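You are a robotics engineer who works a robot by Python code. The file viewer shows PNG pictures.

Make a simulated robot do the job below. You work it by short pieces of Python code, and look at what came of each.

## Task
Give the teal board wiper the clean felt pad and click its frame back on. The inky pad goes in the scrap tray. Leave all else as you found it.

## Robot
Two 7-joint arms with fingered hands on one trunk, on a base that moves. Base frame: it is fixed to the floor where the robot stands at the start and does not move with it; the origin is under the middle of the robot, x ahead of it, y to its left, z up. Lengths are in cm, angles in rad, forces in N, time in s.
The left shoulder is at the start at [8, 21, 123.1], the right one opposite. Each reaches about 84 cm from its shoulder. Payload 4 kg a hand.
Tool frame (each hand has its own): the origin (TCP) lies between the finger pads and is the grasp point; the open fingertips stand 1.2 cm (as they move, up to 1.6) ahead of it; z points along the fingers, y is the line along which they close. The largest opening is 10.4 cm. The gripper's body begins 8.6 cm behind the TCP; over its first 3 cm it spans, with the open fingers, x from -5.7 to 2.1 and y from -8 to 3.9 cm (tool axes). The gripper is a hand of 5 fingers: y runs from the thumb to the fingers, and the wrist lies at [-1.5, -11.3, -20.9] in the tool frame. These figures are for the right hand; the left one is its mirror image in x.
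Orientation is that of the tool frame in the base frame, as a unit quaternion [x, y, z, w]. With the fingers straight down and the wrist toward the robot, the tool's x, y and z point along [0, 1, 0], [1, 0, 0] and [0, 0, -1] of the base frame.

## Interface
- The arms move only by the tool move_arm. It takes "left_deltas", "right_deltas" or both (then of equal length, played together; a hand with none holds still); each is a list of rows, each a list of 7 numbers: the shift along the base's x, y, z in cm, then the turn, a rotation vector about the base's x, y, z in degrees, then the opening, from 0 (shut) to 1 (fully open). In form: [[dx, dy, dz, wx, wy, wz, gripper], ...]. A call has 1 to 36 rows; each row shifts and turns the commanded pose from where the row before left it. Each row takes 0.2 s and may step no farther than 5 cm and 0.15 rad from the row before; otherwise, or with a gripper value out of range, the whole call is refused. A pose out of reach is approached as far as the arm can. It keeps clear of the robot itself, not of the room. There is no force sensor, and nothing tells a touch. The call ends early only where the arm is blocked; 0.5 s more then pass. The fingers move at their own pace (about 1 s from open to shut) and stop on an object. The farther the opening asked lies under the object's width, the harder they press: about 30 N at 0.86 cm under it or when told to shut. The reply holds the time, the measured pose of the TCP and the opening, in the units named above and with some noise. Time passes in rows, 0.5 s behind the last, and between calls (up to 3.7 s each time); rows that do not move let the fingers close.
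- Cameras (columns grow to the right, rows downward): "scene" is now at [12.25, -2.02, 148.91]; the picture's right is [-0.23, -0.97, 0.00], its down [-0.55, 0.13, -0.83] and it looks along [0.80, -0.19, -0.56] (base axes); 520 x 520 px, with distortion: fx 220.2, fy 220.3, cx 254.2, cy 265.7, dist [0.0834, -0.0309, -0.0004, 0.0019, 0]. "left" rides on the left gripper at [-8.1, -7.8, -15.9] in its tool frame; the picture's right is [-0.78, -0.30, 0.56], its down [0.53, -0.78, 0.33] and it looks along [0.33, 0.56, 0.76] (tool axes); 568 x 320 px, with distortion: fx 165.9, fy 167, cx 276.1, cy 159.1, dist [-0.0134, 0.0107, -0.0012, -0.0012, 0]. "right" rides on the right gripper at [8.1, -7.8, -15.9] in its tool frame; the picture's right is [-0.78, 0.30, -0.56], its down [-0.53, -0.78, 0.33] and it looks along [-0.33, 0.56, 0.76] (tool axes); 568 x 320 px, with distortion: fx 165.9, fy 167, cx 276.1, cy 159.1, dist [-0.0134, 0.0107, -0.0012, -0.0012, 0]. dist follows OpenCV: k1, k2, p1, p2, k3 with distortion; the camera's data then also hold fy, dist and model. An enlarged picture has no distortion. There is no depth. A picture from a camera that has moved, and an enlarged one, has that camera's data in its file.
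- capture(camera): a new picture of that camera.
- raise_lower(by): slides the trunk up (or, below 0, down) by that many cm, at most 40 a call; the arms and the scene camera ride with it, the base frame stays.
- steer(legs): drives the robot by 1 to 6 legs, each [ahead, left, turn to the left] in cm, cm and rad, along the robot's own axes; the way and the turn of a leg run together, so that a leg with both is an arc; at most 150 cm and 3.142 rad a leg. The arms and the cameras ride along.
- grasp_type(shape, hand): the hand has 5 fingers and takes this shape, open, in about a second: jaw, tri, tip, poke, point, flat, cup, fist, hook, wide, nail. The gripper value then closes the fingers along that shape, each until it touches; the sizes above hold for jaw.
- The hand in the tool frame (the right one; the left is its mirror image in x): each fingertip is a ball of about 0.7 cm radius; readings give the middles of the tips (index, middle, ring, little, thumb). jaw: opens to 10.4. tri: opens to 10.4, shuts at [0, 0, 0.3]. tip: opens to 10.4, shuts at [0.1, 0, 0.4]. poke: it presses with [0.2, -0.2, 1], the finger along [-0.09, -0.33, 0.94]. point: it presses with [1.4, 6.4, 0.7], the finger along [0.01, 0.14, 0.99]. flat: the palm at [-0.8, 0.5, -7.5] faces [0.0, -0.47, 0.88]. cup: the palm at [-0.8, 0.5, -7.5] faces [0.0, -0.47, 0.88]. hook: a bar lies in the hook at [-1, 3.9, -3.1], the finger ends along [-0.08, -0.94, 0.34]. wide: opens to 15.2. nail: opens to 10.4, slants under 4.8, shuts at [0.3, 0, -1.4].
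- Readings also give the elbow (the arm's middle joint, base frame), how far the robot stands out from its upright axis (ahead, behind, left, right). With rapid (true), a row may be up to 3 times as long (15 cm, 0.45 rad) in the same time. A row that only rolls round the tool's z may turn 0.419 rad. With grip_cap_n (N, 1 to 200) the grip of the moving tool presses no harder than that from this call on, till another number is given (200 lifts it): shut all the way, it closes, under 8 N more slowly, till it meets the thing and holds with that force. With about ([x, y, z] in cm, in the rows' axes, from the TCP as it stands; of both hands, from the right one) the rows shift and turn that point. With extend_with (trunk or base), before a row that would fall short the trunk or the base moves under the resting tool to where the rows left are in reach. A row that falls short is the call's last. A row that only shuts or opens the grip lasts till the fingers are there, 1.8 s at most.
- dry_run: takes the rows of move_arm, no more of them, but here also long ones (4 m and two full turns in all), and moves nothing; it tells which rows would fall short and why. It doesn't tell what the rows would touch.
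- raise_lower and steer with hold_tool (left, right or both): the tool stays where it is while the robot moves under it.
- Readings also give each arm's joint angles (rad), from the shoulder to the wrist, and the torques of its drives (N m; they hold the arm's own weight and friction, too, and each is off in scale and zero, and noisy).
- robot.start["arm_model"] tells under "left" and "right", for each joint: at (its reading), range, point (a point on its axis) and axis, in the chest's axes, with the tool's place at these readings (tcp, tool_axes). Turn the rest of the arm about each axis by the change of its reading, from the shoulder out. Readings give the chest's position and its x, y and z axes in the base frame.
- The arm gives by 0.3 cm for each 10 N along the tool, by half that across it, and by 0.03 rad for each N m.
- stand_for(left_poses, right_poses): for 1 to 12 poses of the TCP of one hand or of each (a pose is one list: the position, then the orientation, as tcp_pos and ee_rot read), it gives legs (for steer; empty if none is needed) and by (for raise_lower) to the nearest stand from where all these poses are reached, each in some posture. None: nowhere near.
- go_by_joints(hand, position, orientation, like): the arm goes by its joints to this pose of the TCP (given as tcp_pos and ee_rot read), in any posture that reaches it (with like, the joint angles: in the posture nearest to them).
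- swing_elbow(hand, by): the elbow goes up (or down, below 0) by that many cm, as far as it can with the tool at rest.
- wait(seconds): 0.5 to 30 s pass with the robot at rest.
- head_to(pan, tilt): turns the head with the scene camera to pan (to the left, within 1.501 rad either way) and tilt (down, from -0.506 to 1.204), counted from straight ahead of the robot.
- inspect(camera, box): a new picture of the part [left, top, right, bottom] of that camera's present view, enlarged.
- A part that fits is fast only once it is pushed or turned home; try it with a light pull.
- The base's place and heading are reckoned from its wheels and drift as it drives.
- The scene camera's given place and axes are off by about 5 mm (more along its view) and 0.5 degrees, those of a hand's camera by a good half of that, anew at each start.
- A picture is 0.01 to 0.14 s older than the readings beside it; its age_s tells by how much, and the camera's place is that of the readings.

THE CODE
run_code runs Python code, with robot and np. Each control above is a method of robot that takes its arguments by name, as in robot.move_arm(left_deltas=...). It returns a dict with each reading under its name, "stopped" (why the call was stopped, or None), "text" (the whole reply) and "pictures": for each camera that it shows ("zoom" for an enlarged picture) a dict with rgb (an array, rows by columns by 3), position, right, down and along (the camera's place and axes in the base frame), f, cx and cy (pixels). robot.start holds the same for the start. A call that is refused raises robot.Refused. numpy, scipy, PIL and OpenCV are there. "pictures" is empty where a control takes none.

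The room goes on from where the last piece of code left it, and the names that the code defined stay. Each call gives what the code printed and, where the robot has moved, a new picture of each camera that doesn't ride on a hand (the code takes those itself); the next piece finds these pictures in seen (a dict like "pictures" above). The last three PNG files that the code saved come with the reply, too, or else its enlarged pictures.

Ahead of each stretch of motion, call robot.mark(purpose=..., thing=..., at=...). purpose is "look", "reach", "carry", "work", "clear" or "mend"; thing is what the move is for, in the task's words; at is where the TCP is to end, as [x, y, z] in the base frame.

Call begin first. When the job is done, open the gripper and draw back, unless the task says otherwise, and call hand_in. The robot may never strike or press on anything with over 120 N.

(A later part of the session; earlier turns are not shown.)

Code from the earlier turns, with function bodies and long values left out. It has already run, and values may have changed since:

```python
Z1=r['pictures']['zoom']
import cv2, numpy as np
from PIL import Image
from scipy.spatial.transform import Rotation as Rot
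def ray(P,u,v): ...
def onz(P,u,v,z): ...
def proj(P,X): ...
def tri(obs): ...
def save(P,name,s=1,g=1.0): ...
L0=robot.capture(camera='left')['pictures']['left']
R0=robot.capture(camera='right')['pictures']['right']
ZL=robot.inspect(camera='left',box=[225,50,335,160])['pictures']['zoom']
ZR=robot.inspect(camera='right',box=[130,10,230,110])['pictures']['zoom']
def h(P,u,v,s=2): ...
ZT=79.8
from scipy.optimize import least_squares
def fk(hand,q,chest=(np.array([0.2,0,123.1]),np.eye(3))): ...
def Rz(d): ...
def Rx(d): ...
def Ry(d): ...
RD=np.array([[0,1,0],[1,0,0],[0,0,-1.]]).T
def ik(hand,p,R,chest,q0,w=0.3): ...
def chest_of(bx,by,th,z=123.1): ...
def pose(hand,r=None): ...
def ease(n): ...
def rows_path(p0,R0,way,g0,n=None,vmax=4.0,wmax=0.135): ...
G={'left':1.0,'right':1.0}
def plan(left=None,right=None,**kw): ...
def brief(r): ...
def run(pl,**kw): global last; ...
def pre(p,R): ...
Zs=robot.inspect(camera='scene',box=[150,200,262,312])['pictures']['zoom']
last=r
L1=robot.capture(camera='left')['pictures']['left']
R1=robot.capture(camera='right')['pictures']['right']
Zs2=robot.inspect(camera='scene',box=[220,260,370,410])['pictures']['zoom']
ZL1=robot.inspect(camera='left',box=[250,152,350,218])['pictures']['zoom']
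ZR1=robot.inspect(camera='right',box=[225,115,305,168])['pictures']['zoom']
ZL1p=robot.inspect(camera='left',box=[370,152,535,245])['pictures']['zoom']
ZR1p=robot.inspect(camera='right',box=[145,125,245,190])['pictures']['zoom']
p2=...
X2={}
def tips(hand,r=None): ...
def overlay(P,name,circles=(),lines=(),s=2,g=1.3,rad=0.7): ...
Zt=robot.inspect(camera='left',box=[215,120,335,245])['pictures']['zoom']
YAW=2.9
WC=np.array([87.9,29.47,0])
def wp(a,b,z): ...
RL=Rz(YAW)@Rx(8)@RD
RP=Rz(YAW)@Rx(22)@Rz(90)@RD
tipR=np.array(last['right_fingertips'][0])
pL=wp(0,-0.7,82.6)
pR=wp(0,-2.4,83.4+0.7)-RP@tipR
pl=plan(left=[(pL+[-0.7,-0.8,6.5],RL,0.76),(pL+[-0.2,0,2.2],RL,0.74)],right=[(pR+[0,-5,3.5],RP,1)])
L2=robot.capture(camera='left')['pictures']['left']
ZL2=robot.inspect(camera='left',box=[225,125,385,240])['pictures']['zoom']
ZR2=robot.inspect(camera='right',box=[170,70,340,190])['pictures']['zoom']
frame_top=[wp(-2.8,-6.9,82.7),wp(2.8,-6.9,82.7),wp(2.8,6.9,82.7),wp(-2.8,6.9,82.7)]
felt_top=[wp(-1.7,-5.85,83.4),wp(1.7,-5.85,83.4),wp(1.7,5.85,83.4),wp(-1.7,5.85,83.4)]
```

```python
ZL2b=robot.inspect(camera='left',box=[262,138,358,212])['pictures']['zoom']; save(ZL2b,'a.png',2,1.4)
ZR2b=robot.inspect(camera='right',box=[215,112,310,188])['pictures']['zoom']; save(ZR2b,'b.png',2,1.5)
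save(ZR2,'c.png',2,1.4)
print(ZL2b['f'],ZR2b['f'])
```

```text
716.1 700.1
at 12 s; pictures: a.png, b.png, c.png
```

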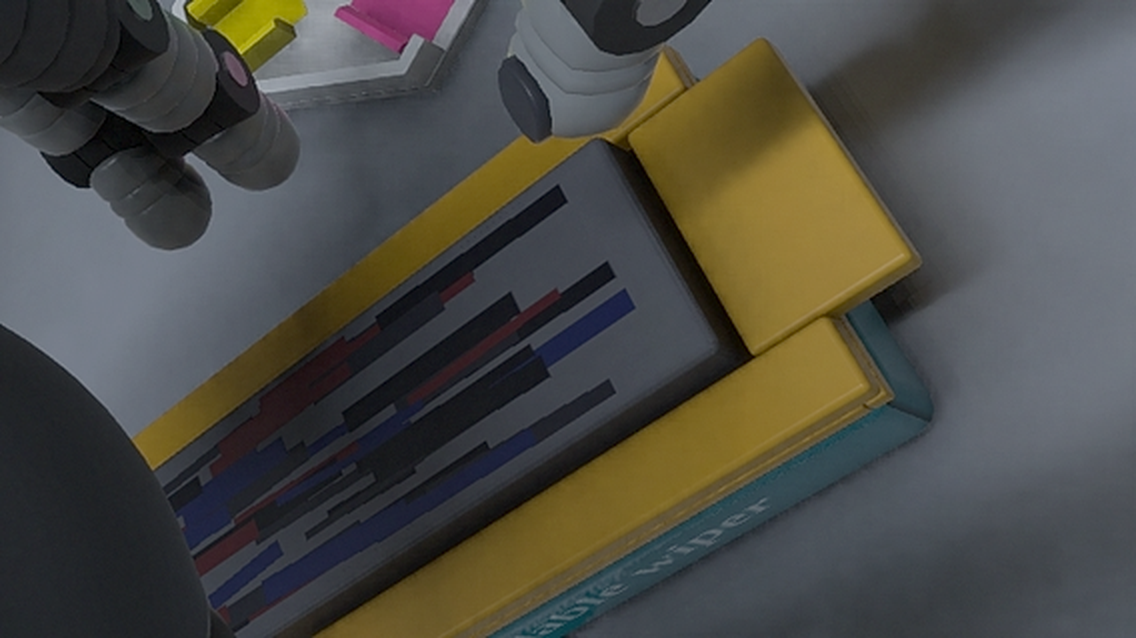

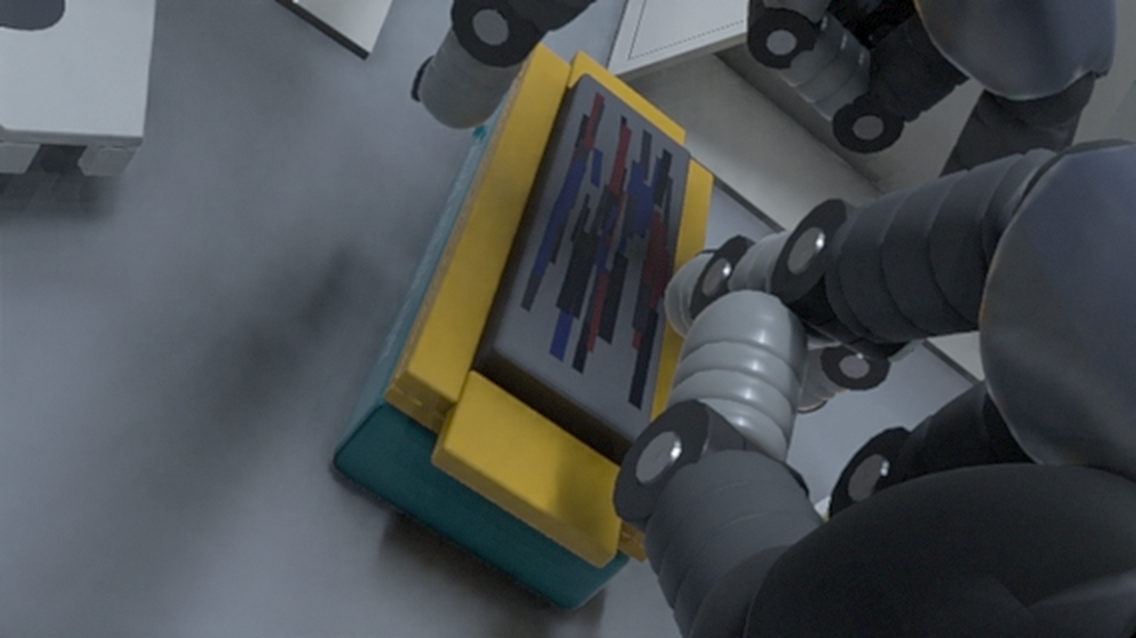

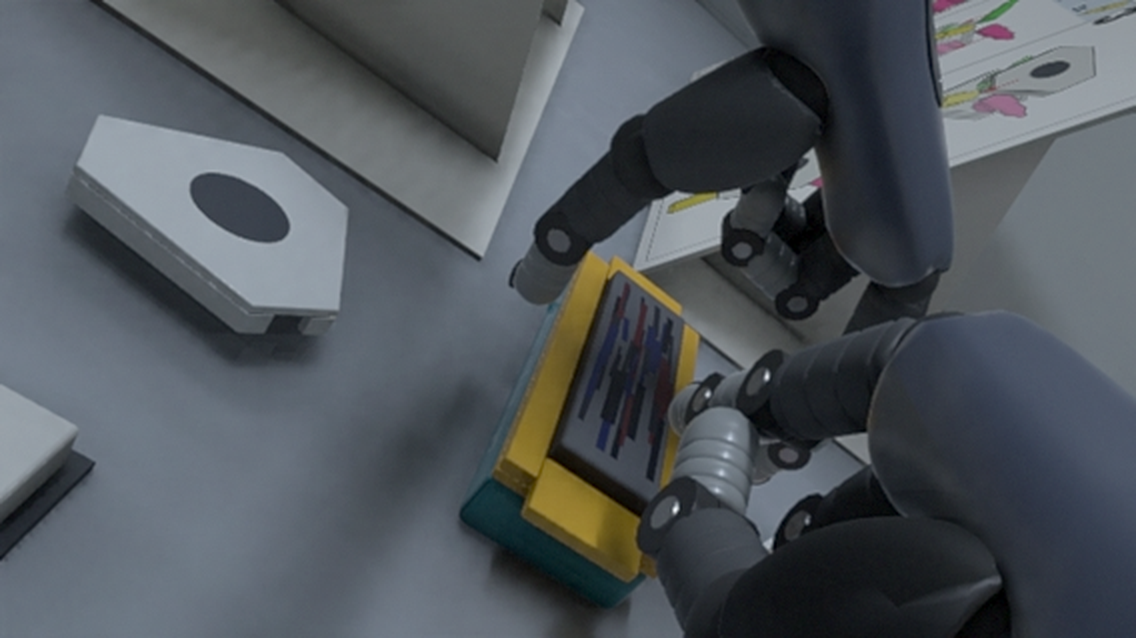

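```python
def corr(P,c,drift=None):
    """c: 6 numbers, shift (cm) and turn (rad) in the camera's own axes"""
    A=np.stack([P['right'],P['down'],P['along']],1)
    u,_,vt=np.linalg.svd(A);A=u@vt
    pos=P['position']+A@c[:3]; A=A@Rot.from_rotvec(c[3:6]).as_matrix()
    if drift is not None:
        Rd=Rot.from_rotvec([0,0,drift[2]]).as_matrix(); c0=np.array([80,20,0.])
        pos=Rd@(pos-c0)+c0+[drift[0],drift[1],0]; A=Rd@A
    Q=dict(P);Q['position']=pos;Q['right'],Q['down'],Q['along']=A.T
    return Q
VW={'ZL':(ZL,'left',0,'l0'),'ZR':(ZR,'right',0,'r0'),'Z1':(Z1,'scene',0,'s1'),'L0':(L0,'left',0,'l0'),'R0':(R0,'right',0,'r0'),
 'ZL1':(ZL1,'left',1,'l1'),'ZL1p':(ZL1p,'left',1,'l1'),'L1':(L1,'left',1,'l1'),'Zt':(Zt,'left',1,'l1'),
 'ZR1':(ZR1,'right',1,'r1'),'ZR1p':(ZR1p,'right',1,'r1'),'R1':(R1,'right',1,'r1'),'Zs2':(Zs2,'scene',1,'s2'),
 'ZL2b':(ZL2b,'left',1,'l2'),'L2':(L2,'left',1,'l2'),'ZL2':(ZL2,'left',1,'l2'),'ZR2b':(ZR2b,'right',1,'r2'),'ZR2':(ZR2,'right',1,'r2')}
OB={
'm1':{'ZL1':(667,285),'ZR1':(529,317),'ZL2b':(612,387),'ZR2b':(526,307)},
'm2':{'ZL1':(637,158),'ZR1':(622,402),'ZL2b':(563,193),'ZR2b':(634,406)},
'm3':{'ZL1':(678,228),'ZR1':(557,358),'ZL2b':(631,298),'ZR2b':(556,357)},
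'm4':{'ZL1':(666,209),'ZR1':(574,369),'ZL2b':(611,269),'ZR2b':(578,371)},
'm5':{'ZL1':(334,501),'ZR1':(587,135),'ZR2b':(600,95)},
'm6':{'ZL1':(314,412),'ZR1':(652,187),'ZR2b':(667,152)},
'skirtNR':{'ZL1':(841,290),'ZR1':(417,388),'ZL2b':(893,398),'ZR2b':(385,398)},
'railNRtop':{'ZL1':(824,283),'ZR1':(438,366),'ZL2b':(869,388),'ZR2b':(408,373)},
'tabLfar':{'ZL1':(238,452),'ZR1':(667,168),'ZR2b':(686,131),'Z1':(188,242)},
'railFL':{'ZL1':(257,391),'ZR1':(695,209),'ZR2b':(713,173),'Z1':(225,236)},
'railNL':{'ZR1':(530,86),'ZR2b':(541,43),'Z1':(176,310)},
'bodyNR':{'ZL1':(879,303),'ZR1':(370,446),'ZL2b':(934,420),'ZR2b':(332,464),'ZL':(513,234),'Z1':(513,459),'Zs2':(681,618)},
'lid':{'ZL':(495,343),'Z1':(338,549),'L1':(671,484),'ZR1':(89,41),'ZR2':(240,207),'Zs2':(500,683)},
'hub':{'ZL':(395,179),'Z1':(491,221),'Zt':(637,138),'ZL2':(429,33)},
'bluehole':{'ZL':(557,78),'ZR':(771,49),'Z1':(758,377),'Zt':(924,45),'Zs2':(910,608)},
'purplehole':{'ZR':(928,186),'Z1':(940,424),'L1':(759,202),'R1':(534,419)},
'foot':{'ZL':(375,404),'Z1':(154,418),'ZR1':(367,97),'ZR2b':(366,55),'L2':(559,515)},
'screw':{'ZL':(928,116),'ZR':(753,620),'Z1':(952,925),'R1':(239,323)},
'disc':{'ZR':(1038,543),'R1':(342,475),'L0':(681,74)},
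'pbNR':{'ZL1p':(1046,284),'ZR1p':(252,463),'ZL':(843,118),'ZR':(756,503),'Z1':(907,810)},
'pbFR':{'ZL1p':(778,72),'ZR1p':(507,590),'ZR':(812,438),'Z1':(928,728)},
'pbNL':{'ZL1p':(225,589),'ZR1p':(608,82),'ZL':(646,287),'ZR':(354,228),'Z1':(540,705),'Zs2':(625,883)},
'pbFL':{'ZL1p':(92,399),'ZR1p':(778,189),'L2':(930,490),'ZR2':(94,462),'Zs2':(679,808)},
}
tl=tips('left')
KNOWN=[('ZL2b',(257,148),tl[0]),('ZL2b',(168,205),tl[1]),('ZR2b',(458,88),tl[4])]
def bundle(VW,OB,KNOWN,nst=2,ref=1):
    names=list(OB); grp=sorted({v[3] for v in VW.values()}); cams=['left','right','scene']
    X0=np.array([tri([h(VW[v][0],*uv) for v,uv in OB[n].items()])[0] for n in names])
    def un(x):
        i=0; C={c:x[6*j:6*j+6] for j,c in enumerate(cams)}; i=18
        D=x[i:i+3*nst].reshape(-1,3); i+=3*nst
        E={g:x[i+6*j:i+6*j+6] for j,g in enumerate(grp)}; i+=6*len(grp)
        return C,D,E,x[i:].reshape(-1,3)
    def views(x):
        C,D,E,X=un(x)
        return {k:corr(P,C[c]+E[g],D[s]) for k,(P,c,s,g) in VW.items()}
    def f(x,verb=False):
        C,D,E,X=un(x); V=views(x); r=[]
        for j,n in enumerate(names):
            ee=[]
            for v,uv in OB[n].items():
                e=(proj(V[v],X[j])[0]+.5)*2-.5-uv; r.append(e/1.5); ee.append((v,np.round(e,1).tolist()))
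            if verb: print(n,X[j],[a for a in ee if np.abs(a[1]).max()>2.5])
        for v,uv,Xk in KNOWN:
            e=(proj(V[v],Xk)[0]+.5)*2-.5-uv; r.append(e/8)
            if verb: print('known',e)
        for c in cams: r.append(C[c]/(np.array([.3,.3,.3,.005,.005,.005])*(1.7 if c=='scene' else 1)))
        for s in range(nst): r.append(D[s]/(np.array([1,1,.02]) if s!=ref else 1e-4))
        for g in grp: r.append(E[g]/np.array([.04,.04,.04,.0012,.0012,.0012]))
        return np.concatenate(r)
    x0=np.r_[np.zeros(18+3*nst+6*len(grp)),X0.ravel()]
    s=least_squares(f,x0,loss='soft_l1',f_scale=1.5,x_scale='jac',max_nfev=25)
    f(s.x,True); C,D,E,X=un(s.x)
    for c in cams: print(c,C[c][:3],np.degrees(C[c][3:]))
    print(D,s.cost)
    return C,dict(zip(names,X)),views(s.x)
CAL,XB,VB=bundle(VW,OB,KNOWN)
```

```text
m1 [86.46 24.81 83.65] []
m2 [89.15 24.34 83.6 ] []
m3 [87.35 24.11 83.63] []
m4 [87.84 24.18 83.61] []
m5 [86.29 34.53 83.58] []
m6 [88.4  34.38 83.6 ] []
skirtNR [85.19 22.25 82.11] []
railNRtop [85.21 22.25 82.84] []
tabLfar [89.01 37.69 82.89] []
railFL [90.08 36.53 82.93] []
railNL [84.56 36.19 82.96] []
bodyNR [85.28 22.39 80.12] [('Z1', [-3.1, 0.3])]
lid [75.81 25.74 82.12] []
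hub [98.42 27.93 80.87] []
bluehole [92.76 14.98 81.39] []
purplehole [93.06  7.97 81.39] []
foot [81.39 35.57 80.08] []
screw [69.84  2.37 80.81] []
disc [80.58 -3.4  81.12] []
pbNR [74.41  4.7  80.12] [('Z1', [0.1, 3.7])]
pbFR [78.55  4.92 80.12] []
pbNL [73.75 17.25 80.12] []
pbFL [77.87 17.46 80.2 ] []
known [ 9.71 -0.62]
known [-0.06  2.09]
known [ 1.07 -4.71]
left [ 0.11  0.15 -0.58] [-0.02  0.07  0.17]
right [-0.03 -0.06  0.41] [ 0.2  -0.09 -0.05]
scene [0.42 0.21 0.36] [ 0.28  0.14 -0.37]
[[-0.73 -0.04 -0.  ]
 [-0.   -0.   -0.  ]] 29.58048215937136
at 12 s; pictures: none, as the robot has not moved
```

```python
def cap(cam): return corr(robot.capture(camera=cam)['pictures'][cam],CAL[cam])
def zoom(cam,box): return corr(robot.inspect(camera=cam,box=box)['pictures']['zoom'],CAL[cam])
YAW=2.8; WC=np.array([87.65,29.39,0]); ZT=80.0
RL=Rz(YAW)@Rx(8)@RD; RP=Rz(YAW)@Rx(22)@Rz(90)@RD
pL=wp(0,-0.6,82.85); pR=wp(0,-2.2,84.12)-RP@tipR
robot.mark(purpose="reach", thing="frame of the teal board wiper", at=[float(x) for x in pL])
lrows=rows_path(*pose('left'),[(pL,RL,0.66)],G['left'],n=4)+[[0,0,0,0,0,0,g] for g in (0.58,0.5,0.4,0.35,0.35)]
rrows=rows_path(*pose('right'),[(pR+[0,-0.6,1.5],RP,1),(pR,RP,1)],1,n=9)
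pl=dict(left_deltas=lrows,right_deltas=rrows)
d=robot.dry_run(**pl); print(d['text'])
if 'every row is in reach' in d['text']:
    r=run(pl); print(tips('left'),tips('right'))
    L3=cap('left');R3=cap('right')
    ZL3=zoom('left',[235,125,375,235]); ZR3=zoom('right',[190,80,350,200])
    save(ZL3,'a.png',2,1.4); save(ZR3,'b.png',2,1.5); save(R3,'c.png',2,1.4)
```

```text
every row is in reach
left fingertips at the last pose, as now bent (base frame): [[92.5, 28.2, 82.2], [92.4, 30.0, 82.5], [87.1, 30.4, 88.6], [86.9, 31.5, 89.4], [83.2, 28.6, 82.5]]
right fingertips at the last pose, as now bent (base frame): [[88.0, 27.1, 84.1], [90.7, 18.9, 87.2], [92.2, 18.5, 87.7], [93.4, 18.3, 88.0], [87.7, 23.4, 85.8]]
t 14.7 stopped None
left [87.76, 28.81, 82.8] [0.685, 0.725, 0.048, -0.051] w 4.35 elbow [47.28, 26.81, 95.98] 
   q [-0.195, 0.525, -0.157, 1.241, -0.082, -1.119, 0.028] 
   tau [-0.27, 11.83, 0.33, 6.47, -0.16, 0.88, 0.07] 
   tips [[-0.89, 2.97, 0.49], [0.91, 3.03, 0.42], [2.51, -0.69, -6.08], [3.59, -0.84, -6.7], [-0.03, -3.5, 0.34]]
right [89.45, 21.71, 82.12] [-0.022, 0.981, 0.191, -0.003] w 0.0 elbow [63.81, -8.95, 97.94] 
   q [-0.033, 0.658, -0.045, 0.824, 1.056, -1.203, -1.457] 
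   tau [-0.96, 11.31, -0.62, 4.88, 0.88, 0.12, 0.13] 
   tips [[1.29, 6.24, 0.06], [-1.03, -0.71, -5.75], [-2.52, -0.9, -6.33], [-3.71, -1.06, -6.66], [1.8, 3.11, -2.7]]
base [33.51, 1.81, 0.35] chest [34.11, 2.16, 123.15] [66.7, 27.0, 28.6, 27.7]
[[90.77 28.17 82.19]
 [90.73 29.94 82.51]
 [86.98 30.4  89.17]
 [86.77 31.38 89.94]
 [84.26 28.63 82.46]] [[87.9  27.45 84.4 ]
 [90.59 18.94 87.19]
 [92.1  18.62 87.66]
 [93.3  18.4  87.91]
 [87.56 23.5  85.78]]
at 15 s; pictures: scene, a.png, b.png, c.png
```

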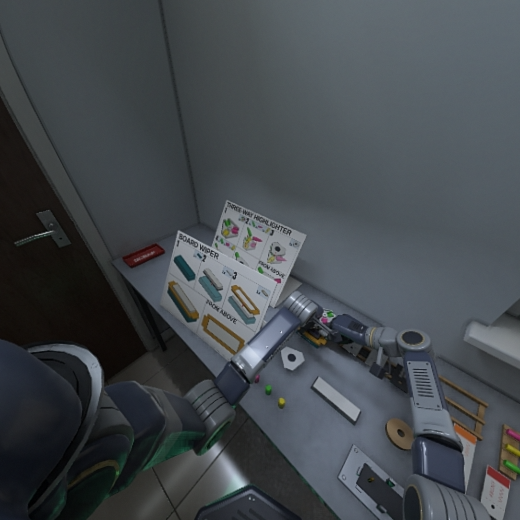

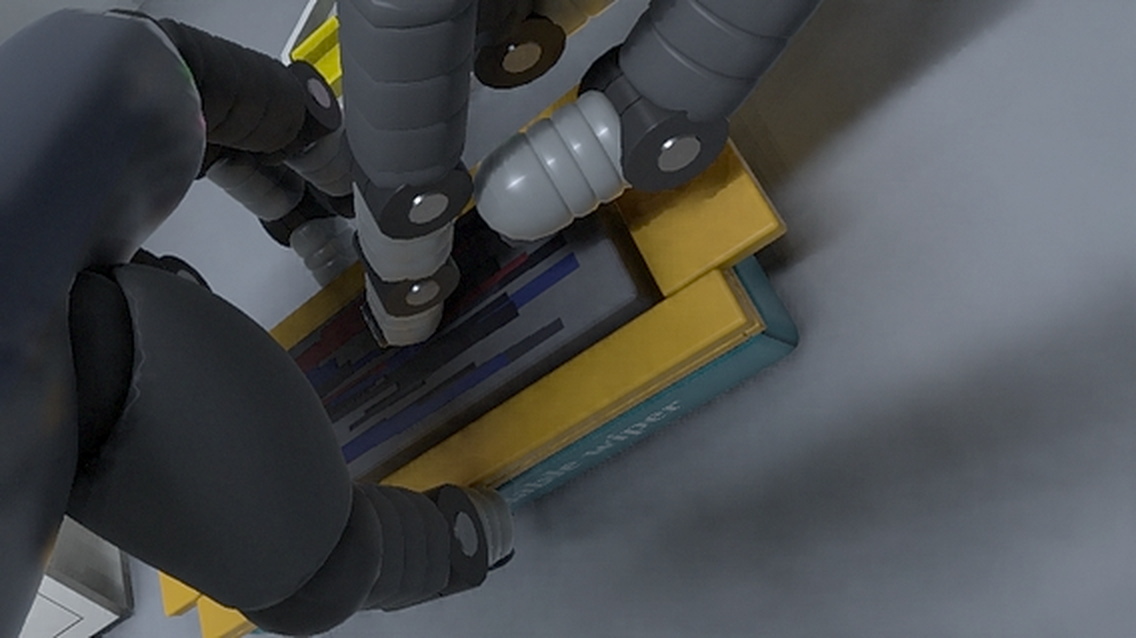

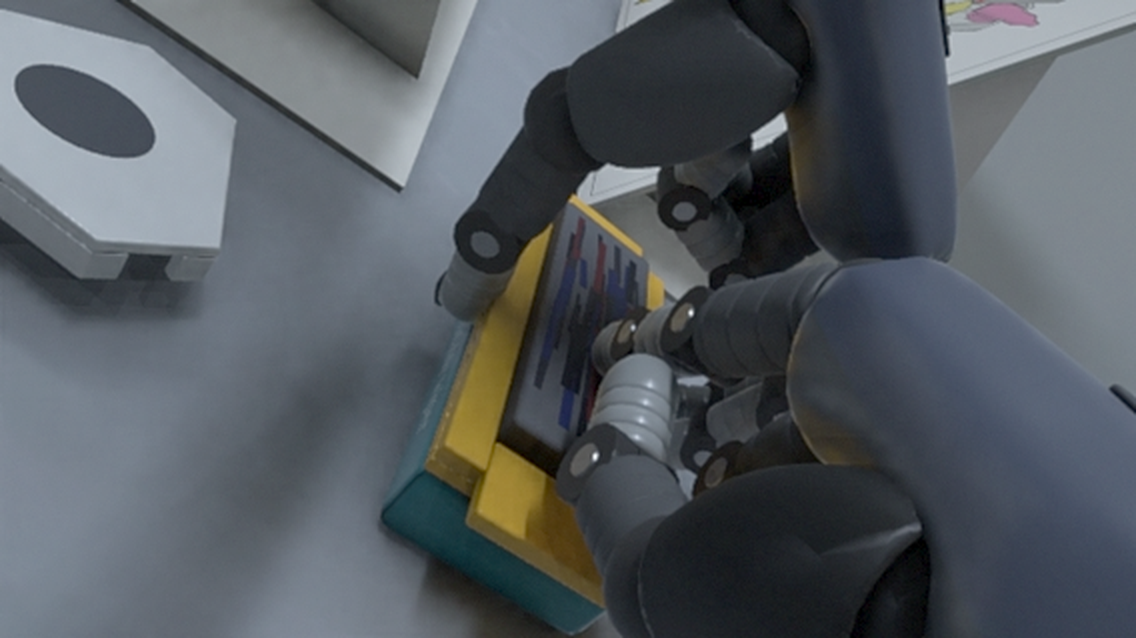

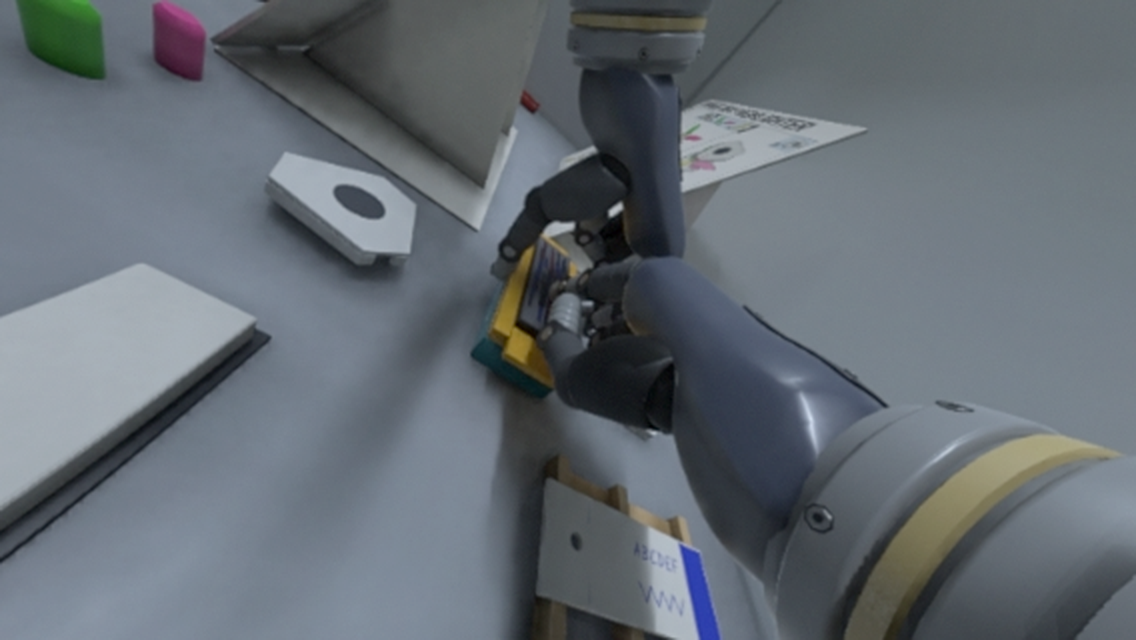

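```python
r_grip=last
robot.mark(purpose="work", thing="frame of the teal board wiper", at=[87.76,28.81,84.0])
pl=dict(left_deltas=[[0,0,dz,0,0,0,0.35] for dz in (0,0.25,0.3,0.35,0.3)],right_deltas=[[0,0,dz,0,0,0,1] for dz in (-0.15,-0.1,0,0,0)])
r=run(pl); print(tips('left'),tips('right'))
ZL4=zoom('left',[235,125,375,235]); ZR4=zoom('right',[190,80,350,200])
save(ZL4,'a.png',2,1.4); save(ZR4,'b.png',2,1.5)
```

```text
t 16.2 stopped None
left [87.82, 28.84, 83.8] [0.684, 0.726, 0.048, -0.052] w 4.29 elbow [47.5, 26.78, 96.28] 
   q [-0.197, 0.532, -0.157, 1.267, -0.082, -1.154, 0.026] 
   tau [-1.58, 14.97, -0.2, 9.07, 0.22, 1.61, 0.25] 
   tips [[-0.89, 2.97, 0.49], [0.91, 3.03, 0.42], [2.45, -0.43, -6.54], [3.7, -0.48, -7.13], [-0.03, -3.5, 0.34]]
right [89.71, 21.69, 82.2] [-0.021, 0.98, 0.199, -0.004] w 0.0 elbow [64.3, -9.02, 98.13] 
   q [-0.03, 0.66, -0.038, 0.817, 1.07, -1.206, -1.475] 
   tau [-1.08, 9.97, -0.88, 3.42, 0.02, 0.18, -0.04] 
   tips [[1.46, 6.54, -0.05], [-1.03, -0.71, -5.75], [-2.52, -0.9, -6.33], [-3.71, -1.06, -6.66], [1.8, 3.11, -2.7]]
base [33.51, 1.81, 0.35] chest [34.12, 2.17, 123.15] [66.6, 27.0, 28.6, 27.7]
[[90.83 28.21 83.18]
 [90.79 29.98 83.51]
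 [87.31 30.31 90.62]
 [87.19 31.46 91.38]
 [84.32 28.65 83.46]] [[87.99 27.62 84.8 ]
 [90.86 18.84 87.22]
 [92.37 18.5  87.68]
 [93.57 18.28 87.92]
 [87.83 23.42 85.9 ]]
at 16 s; pictures: scene, a.png, b.png
```

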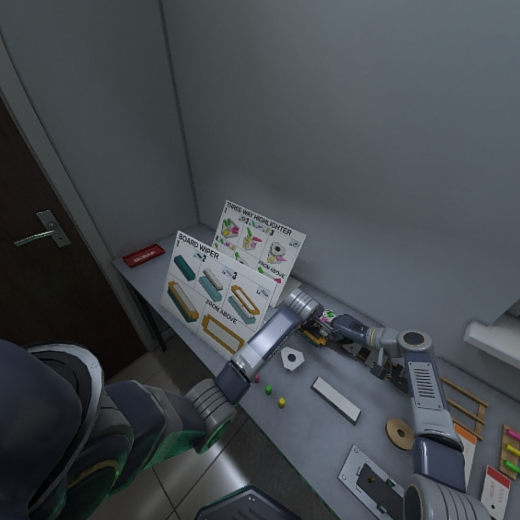

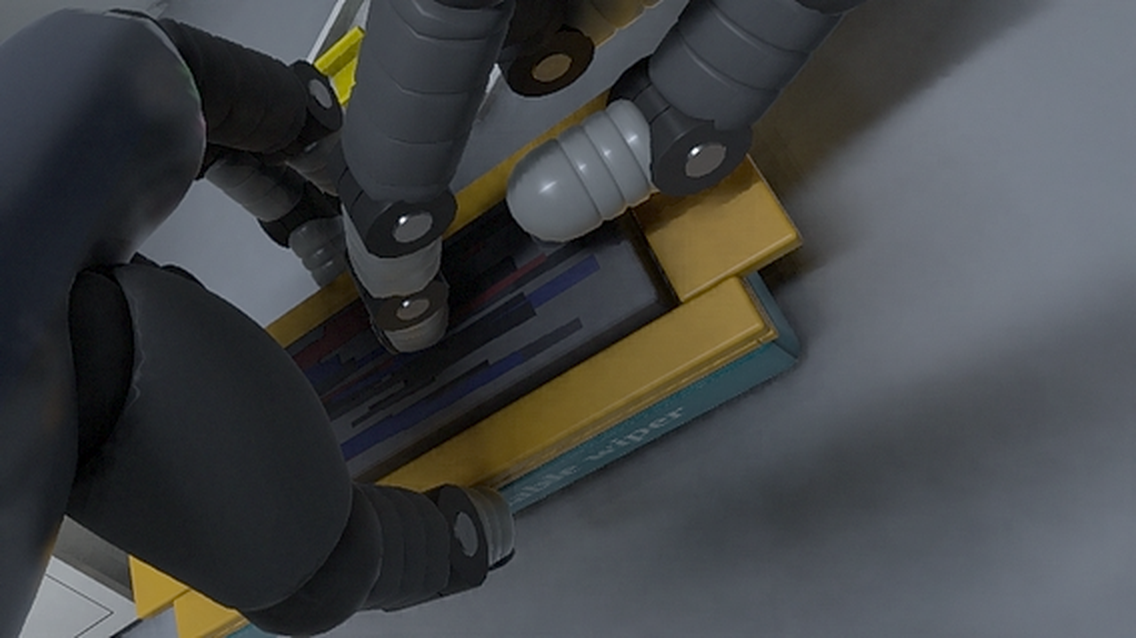

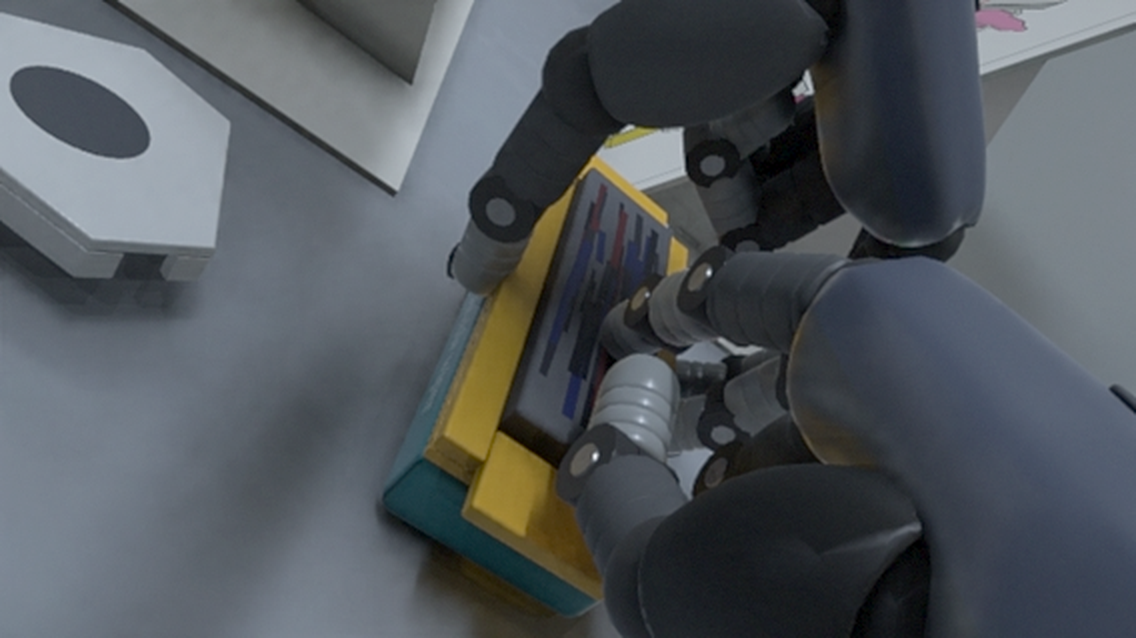

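```python
print('thumb IP',tri([h(ZL4,705,160),h(ZR4,585,456)]))
print('index PIP',tri([h(ZL4,413,226),h(ZR4,703,277)]),'DIP',tri([h(ZL4,414,308),h(ZR4,641,303)]))
print('before PIP',tri([h(ZL3,428,208),h(ZR3,683,317)]),'DIP',tri([h(ZL3,423,292),h(ZR3,625,333)]))
print('m1',tri([h(ZL4,580,324),h(ZR4,543,373)]),tri([h(ZL3,562,323),h(ZR3,538,386)]),XB['m1'])
print('m3',tri([h(ZL4,596,261),h(ZR4,567,417)]),tri([h(ZL3,576,259),h(ZR3,565,428)]),XB['m3'])
print('body NR',tri([h(ZL4,799,358),h(ZR4,384,503)]),tri([h(ZL3,799,343),h(ZR3,381,519)]),XB['bodyNR'])
print('skirt NR',tri([h(ZL4,779,336),h(ZR4,424,455)]),tri([h(ZL3,765,328),h(ZR3,425,468)]),XB['skirtNR'])
print('tab L near',tri([h(ZL4,140,620),h(ZR4,595,156)]),tri([h(ZL3,168,617),h(ZR3,573,195)]))
```

```text
thumb IP (array([86.92, 21.11, 85.56]), [0.01, 0.01])
index PIP (array([87.22, 24.65, 88.31]), [0.01, 0.01]) DIP (array([87.19, 26.46, 86.32]), [0.0, 0.0])
before PIP (array([87.32, 24.13, 87.43]), [0.0, 0.0]) DIP (array([87.28, 25.9 , 85.56]), [0.04, 0.04])
m1 (array([86.18, 24.56, 84.44]), [0.01, 0.01]) (array([86.28, 24.54, 83.92]), [0.0, 0.0]) [86.46 24.81 83.65]
m3 (array([87.06, 23.88, 84.32]), [0.02, 0.02]) (array([87.17, 23.87, 83.88]), [0.01, 0.01]) [87.35 24.11 83.63]
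body NR (array([85.06, 22.53, 80.73]), [0.02, 0.02]) (array([85.18, 22.11, 80.53]), [0.0, 0.0]) [85.28 22.39 80.12]
skirt NR (array([84.94, 22.12, 82.74]), [0.0, 0.0]) (array([85.09, 21.99, 82.43]), [0.01, 0.01]) [85.19 22.25 82.11]
tab L near (array([85.47, 37.19, 84.9 ]), [0.16, 0.16]) (array([85.76, 37.38, 82.89]), [0.21, 0.21])
at 16 s; pictures: none, as the robot has not moved
```

```python
robot.mark(purpose="work", thing="frame of the teal board wiper", at=[89.6,21.9,81.0])
pl=dict(right_deltas=[[0,0.04,dz,0,0,0,1] for dz in (-0.3,-0.3,-0.3,-0.3)])
r=run(pl); print(tips('left'),tips('right'))
ZL5=zoom('left',[235,125,375,235]); ZR5=zoom('right',[190,80,350,200])
save(ZL5,'a.png',2,1.4); save(ZR5,'b.png',2,1.5)
```

```text
t 17.5 stopped None
left [87.69, 28.82, 84.07] [0.685, 0.725, 0.049, -0.052] w 4.33 elbow [47.75, 26.8, 96.6] 
   q [-0.197, 0.536, -0.157, 1.269, -0.082, -1.157, 0.028] 
   tau [-0.01, 11.51, 0.41, 6.38, -0.15, 0.86, 0.1] 
   tips [[-0.89, 2.97, 0.49], [0.86, 3.08, 0.4], [2.45, -0.43, -6.54], [3.7, -0.48, -7.13], [-0.03, -3.5, 0.34]]
right [89.73, 21.81, 81.33] [-0.022, 0.979, 0.203, -0.004] w 0.0 elbow [64.44, -8.71, 98.5] 
   q [-0.035, 0.667, -0.031, 0.763, 1.089, -1.185, -1.518] 
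   tau [-0.7, 7.31, -1.2, 2.58, -0.82, 0.07, -0.1] 
   tips [[1.38, 6.82, -0.11], [-1.03, -0.71, -5.75], [-2.52, -0.9, -6.33], [-3.71, -1.06, -6.66], [1.8, 3.11, -2.7]]
base [33.51, 1.81, 0.35] chest [34.02, 2.04, 123.12] [66.5, 27.0, 28.5, 27.8]
[[90.7  28.18 83.46]
 [90.71 29.9  83.8 ]
 [87.18 30.29 90.89]
 [87.06 31.43 91.65]
 [84.19 28.64 83.73]] [[88.07 27.96 84.14]
 [90.88 18.92 86.32]
 [92.39 18.58 86.78]
 [93.59 18.36 87.02]
 [87.85 23.51 85.04]]
at 18 s; pictures: scene, a.png, b.png
```

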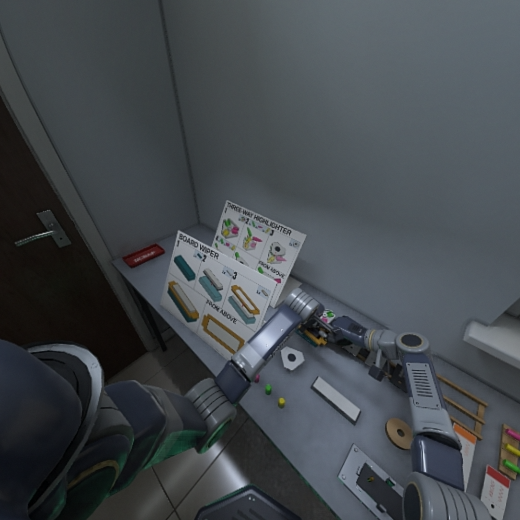

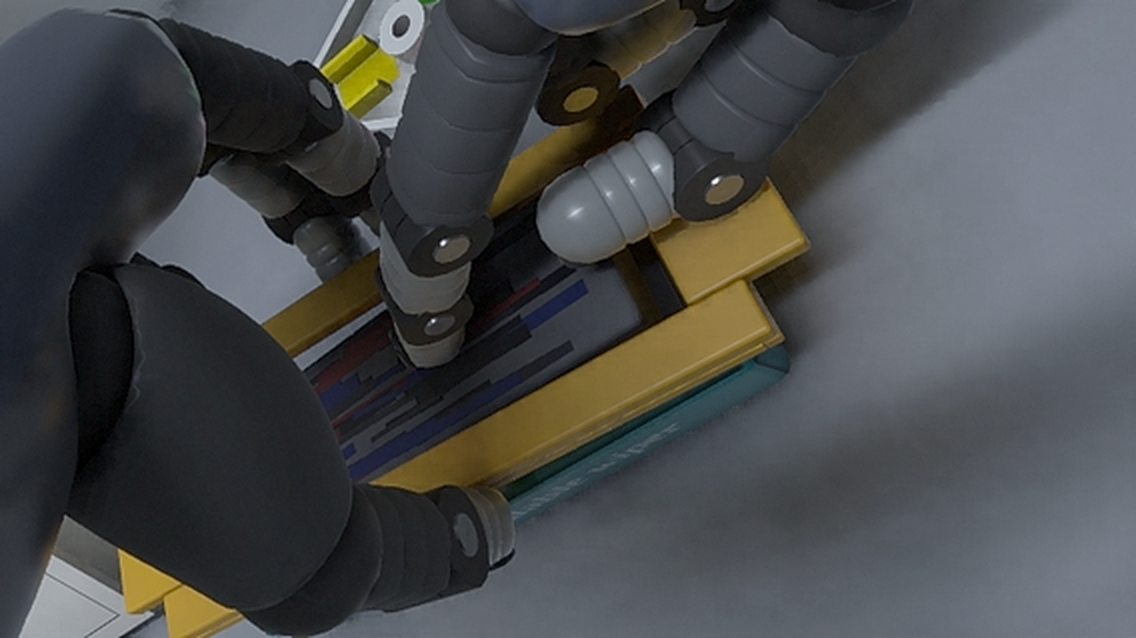

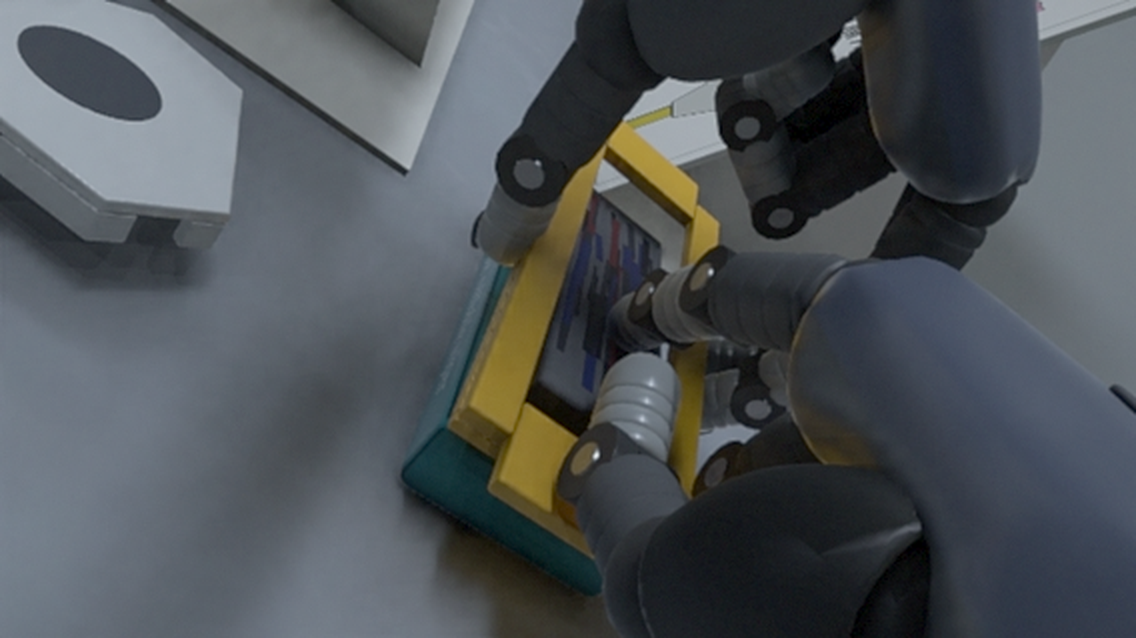

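```python
pl_,Rl_=pose('left'); pr_,Rr_=pose('right')
robot.mark(purpose="carry", thing="frame of the teal board wiper", at=[float(x) for x in pl_+[-1,-1.5,6]])
lrows=[[0,0,0,0,0,0,.35],[0,0,0,0,0,0,.35],[0,0,0.2,0,0,0,.35],[0,0,0.6,0,0,0,.35],[0,0,1.0,0,0,0,.35],[0,0,1.2,0,0,0,.35],[-0.2,-0.3,1.3,0,0,0,.35],[-0.4,-0.6,1.1,0,0,0,.35],[-0.4,-0.6,0.6,0,0,0,.35]]
rrows=[[0,0,0.7,0,0,0,1],[0,-0.1,1.3,0,0,0,1],[0,-0.6,1.8,0,0,0,1],[0,-1.8,1.8,0,0,0,1],[-0.3,-3,1.6,0,0,0,1],[-0.5,-3.6,1.3,0,0,0,1],[-0.6,-3.5,1.0,0,0,0,1],[-0.5,-2.6,0.5,0,0,0,1],[-0.2,-1.2,0.2,0,0,0,1]]
r=run(dict(left_deltas=lrows,right_deltas=rrows))
L6=cap('left');R6=cap('right')
ZL6=zoom('left',[215,120,385,265]); ZR6=zoom('right',[200,75,340,185])
save(ZL6,'a.png',2,1.4); save(ZR6,'b.png',2,1.5); save(L6,'c.png',2,1.3)
```

```text
t 19.8 stopped None
left [86.88, 27.29, 89.93] [0.685, 0.725, 0.049, -0.052] w 4.33 elbow [48.68, 26.48, 97.19] 
   q [-0.223, 0.581, -0.162, 1.417, -0.084, -1.354, 0.038] 
   tau [0.11, 12.12, 0.57, 5.67, -0.13, 0.98, 0.0] 
   tips [[-0.97, 2.92, 0.43], [0.82, 3.04, 0.42], [2.45, -0.43, -6.54], [3.7, -0.48, -7.13], [-0.08, -3.5, 0.36]]
right [87.66, 5.47, 90.81] [-0.02, 0.981, 0.194, -0.002] w 0.0 elbow [61.55, -14.12, 95.93] 
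   q [0.286, 0.508, 0.017, 1.34, 1.04, -1.707, -1.335] 
   tau [-0.88, 10.02, -0.53, 4.28, 0.92, 0.12, 0.14] 
   tips [[1.43, 6.21, 0.1], [-1.03, -0.71, -5.75], [-2.52, -0.9, -6.33], [-3.71, -1.06, -6.66], [1.72, 3.11, -2.62]]
base [33.51, 1.81, 0.35] chest [34.09, 2.03, 123.16] [65.2, 27.0, 28.7, 38.6]
at 20 s; pictures: scene, a.png, b.png, c.png
```

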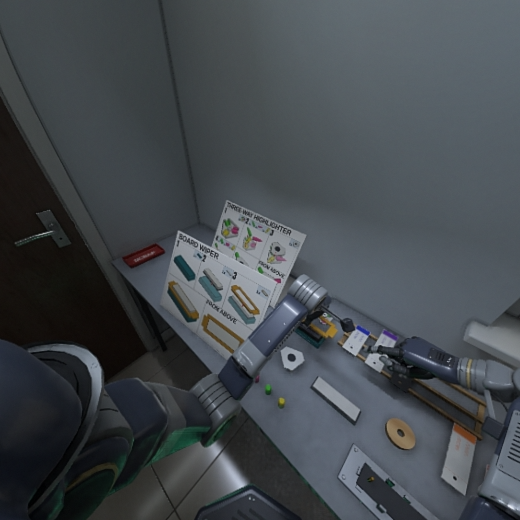

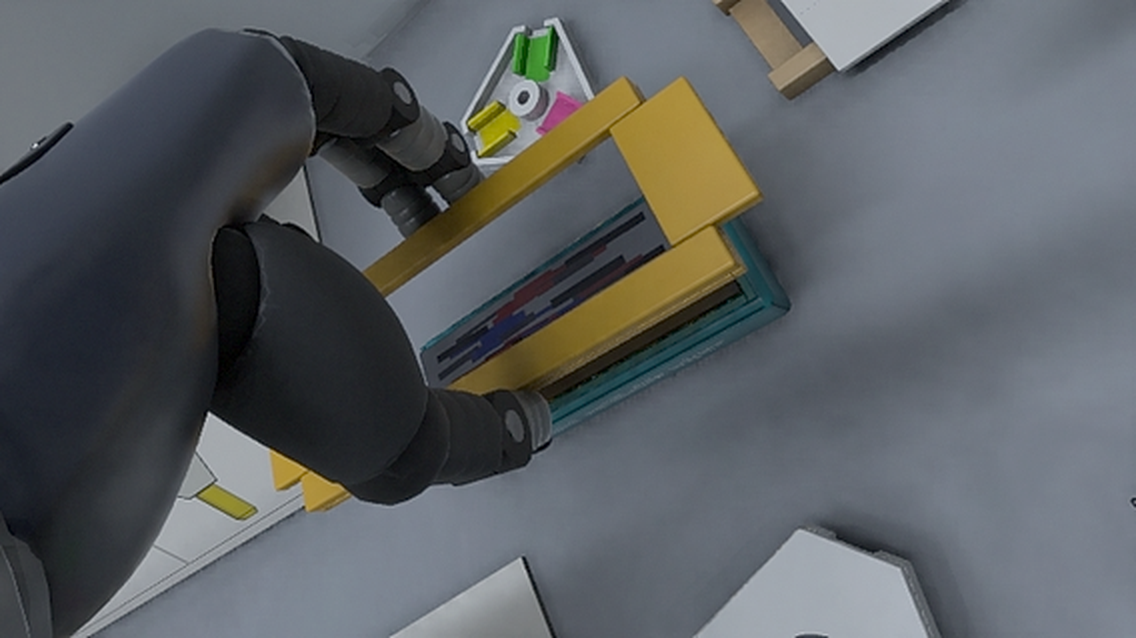

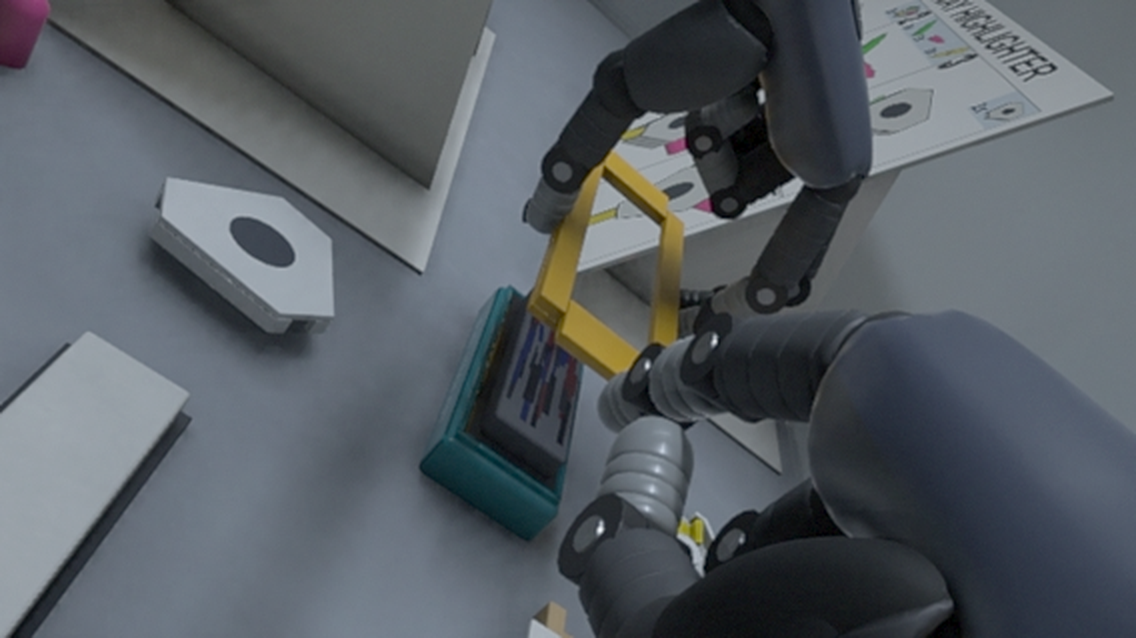

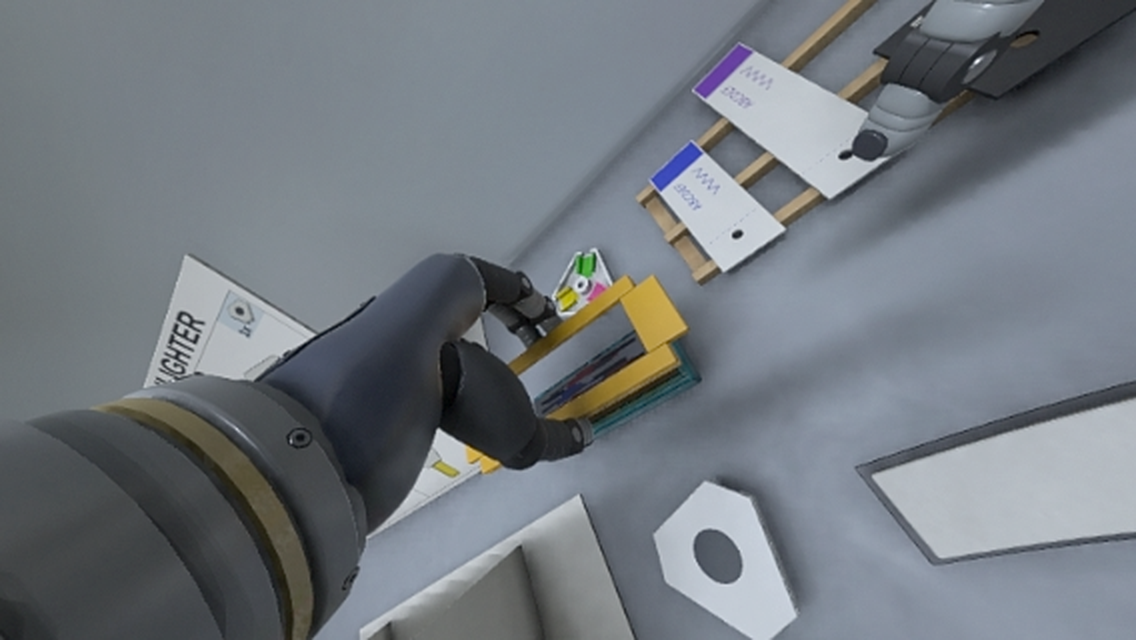

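```python
r6=last
ZL6b=zoom('left',[262,132,358,228]); ZR6b=zoom('right',[228,118,308,172]); ZR6c=zoom('right',[235,95,315,145])
save(ZL6b,'a.png',2,1.5); save(ZR6b,'b.png',2,1.7); save(ZR6c,'c.png',2,1.5)
ZL6c=zoom('left',[215,195,310,248])
```

```text
at 20 s; pictures: a.png, b.png, c.png
```

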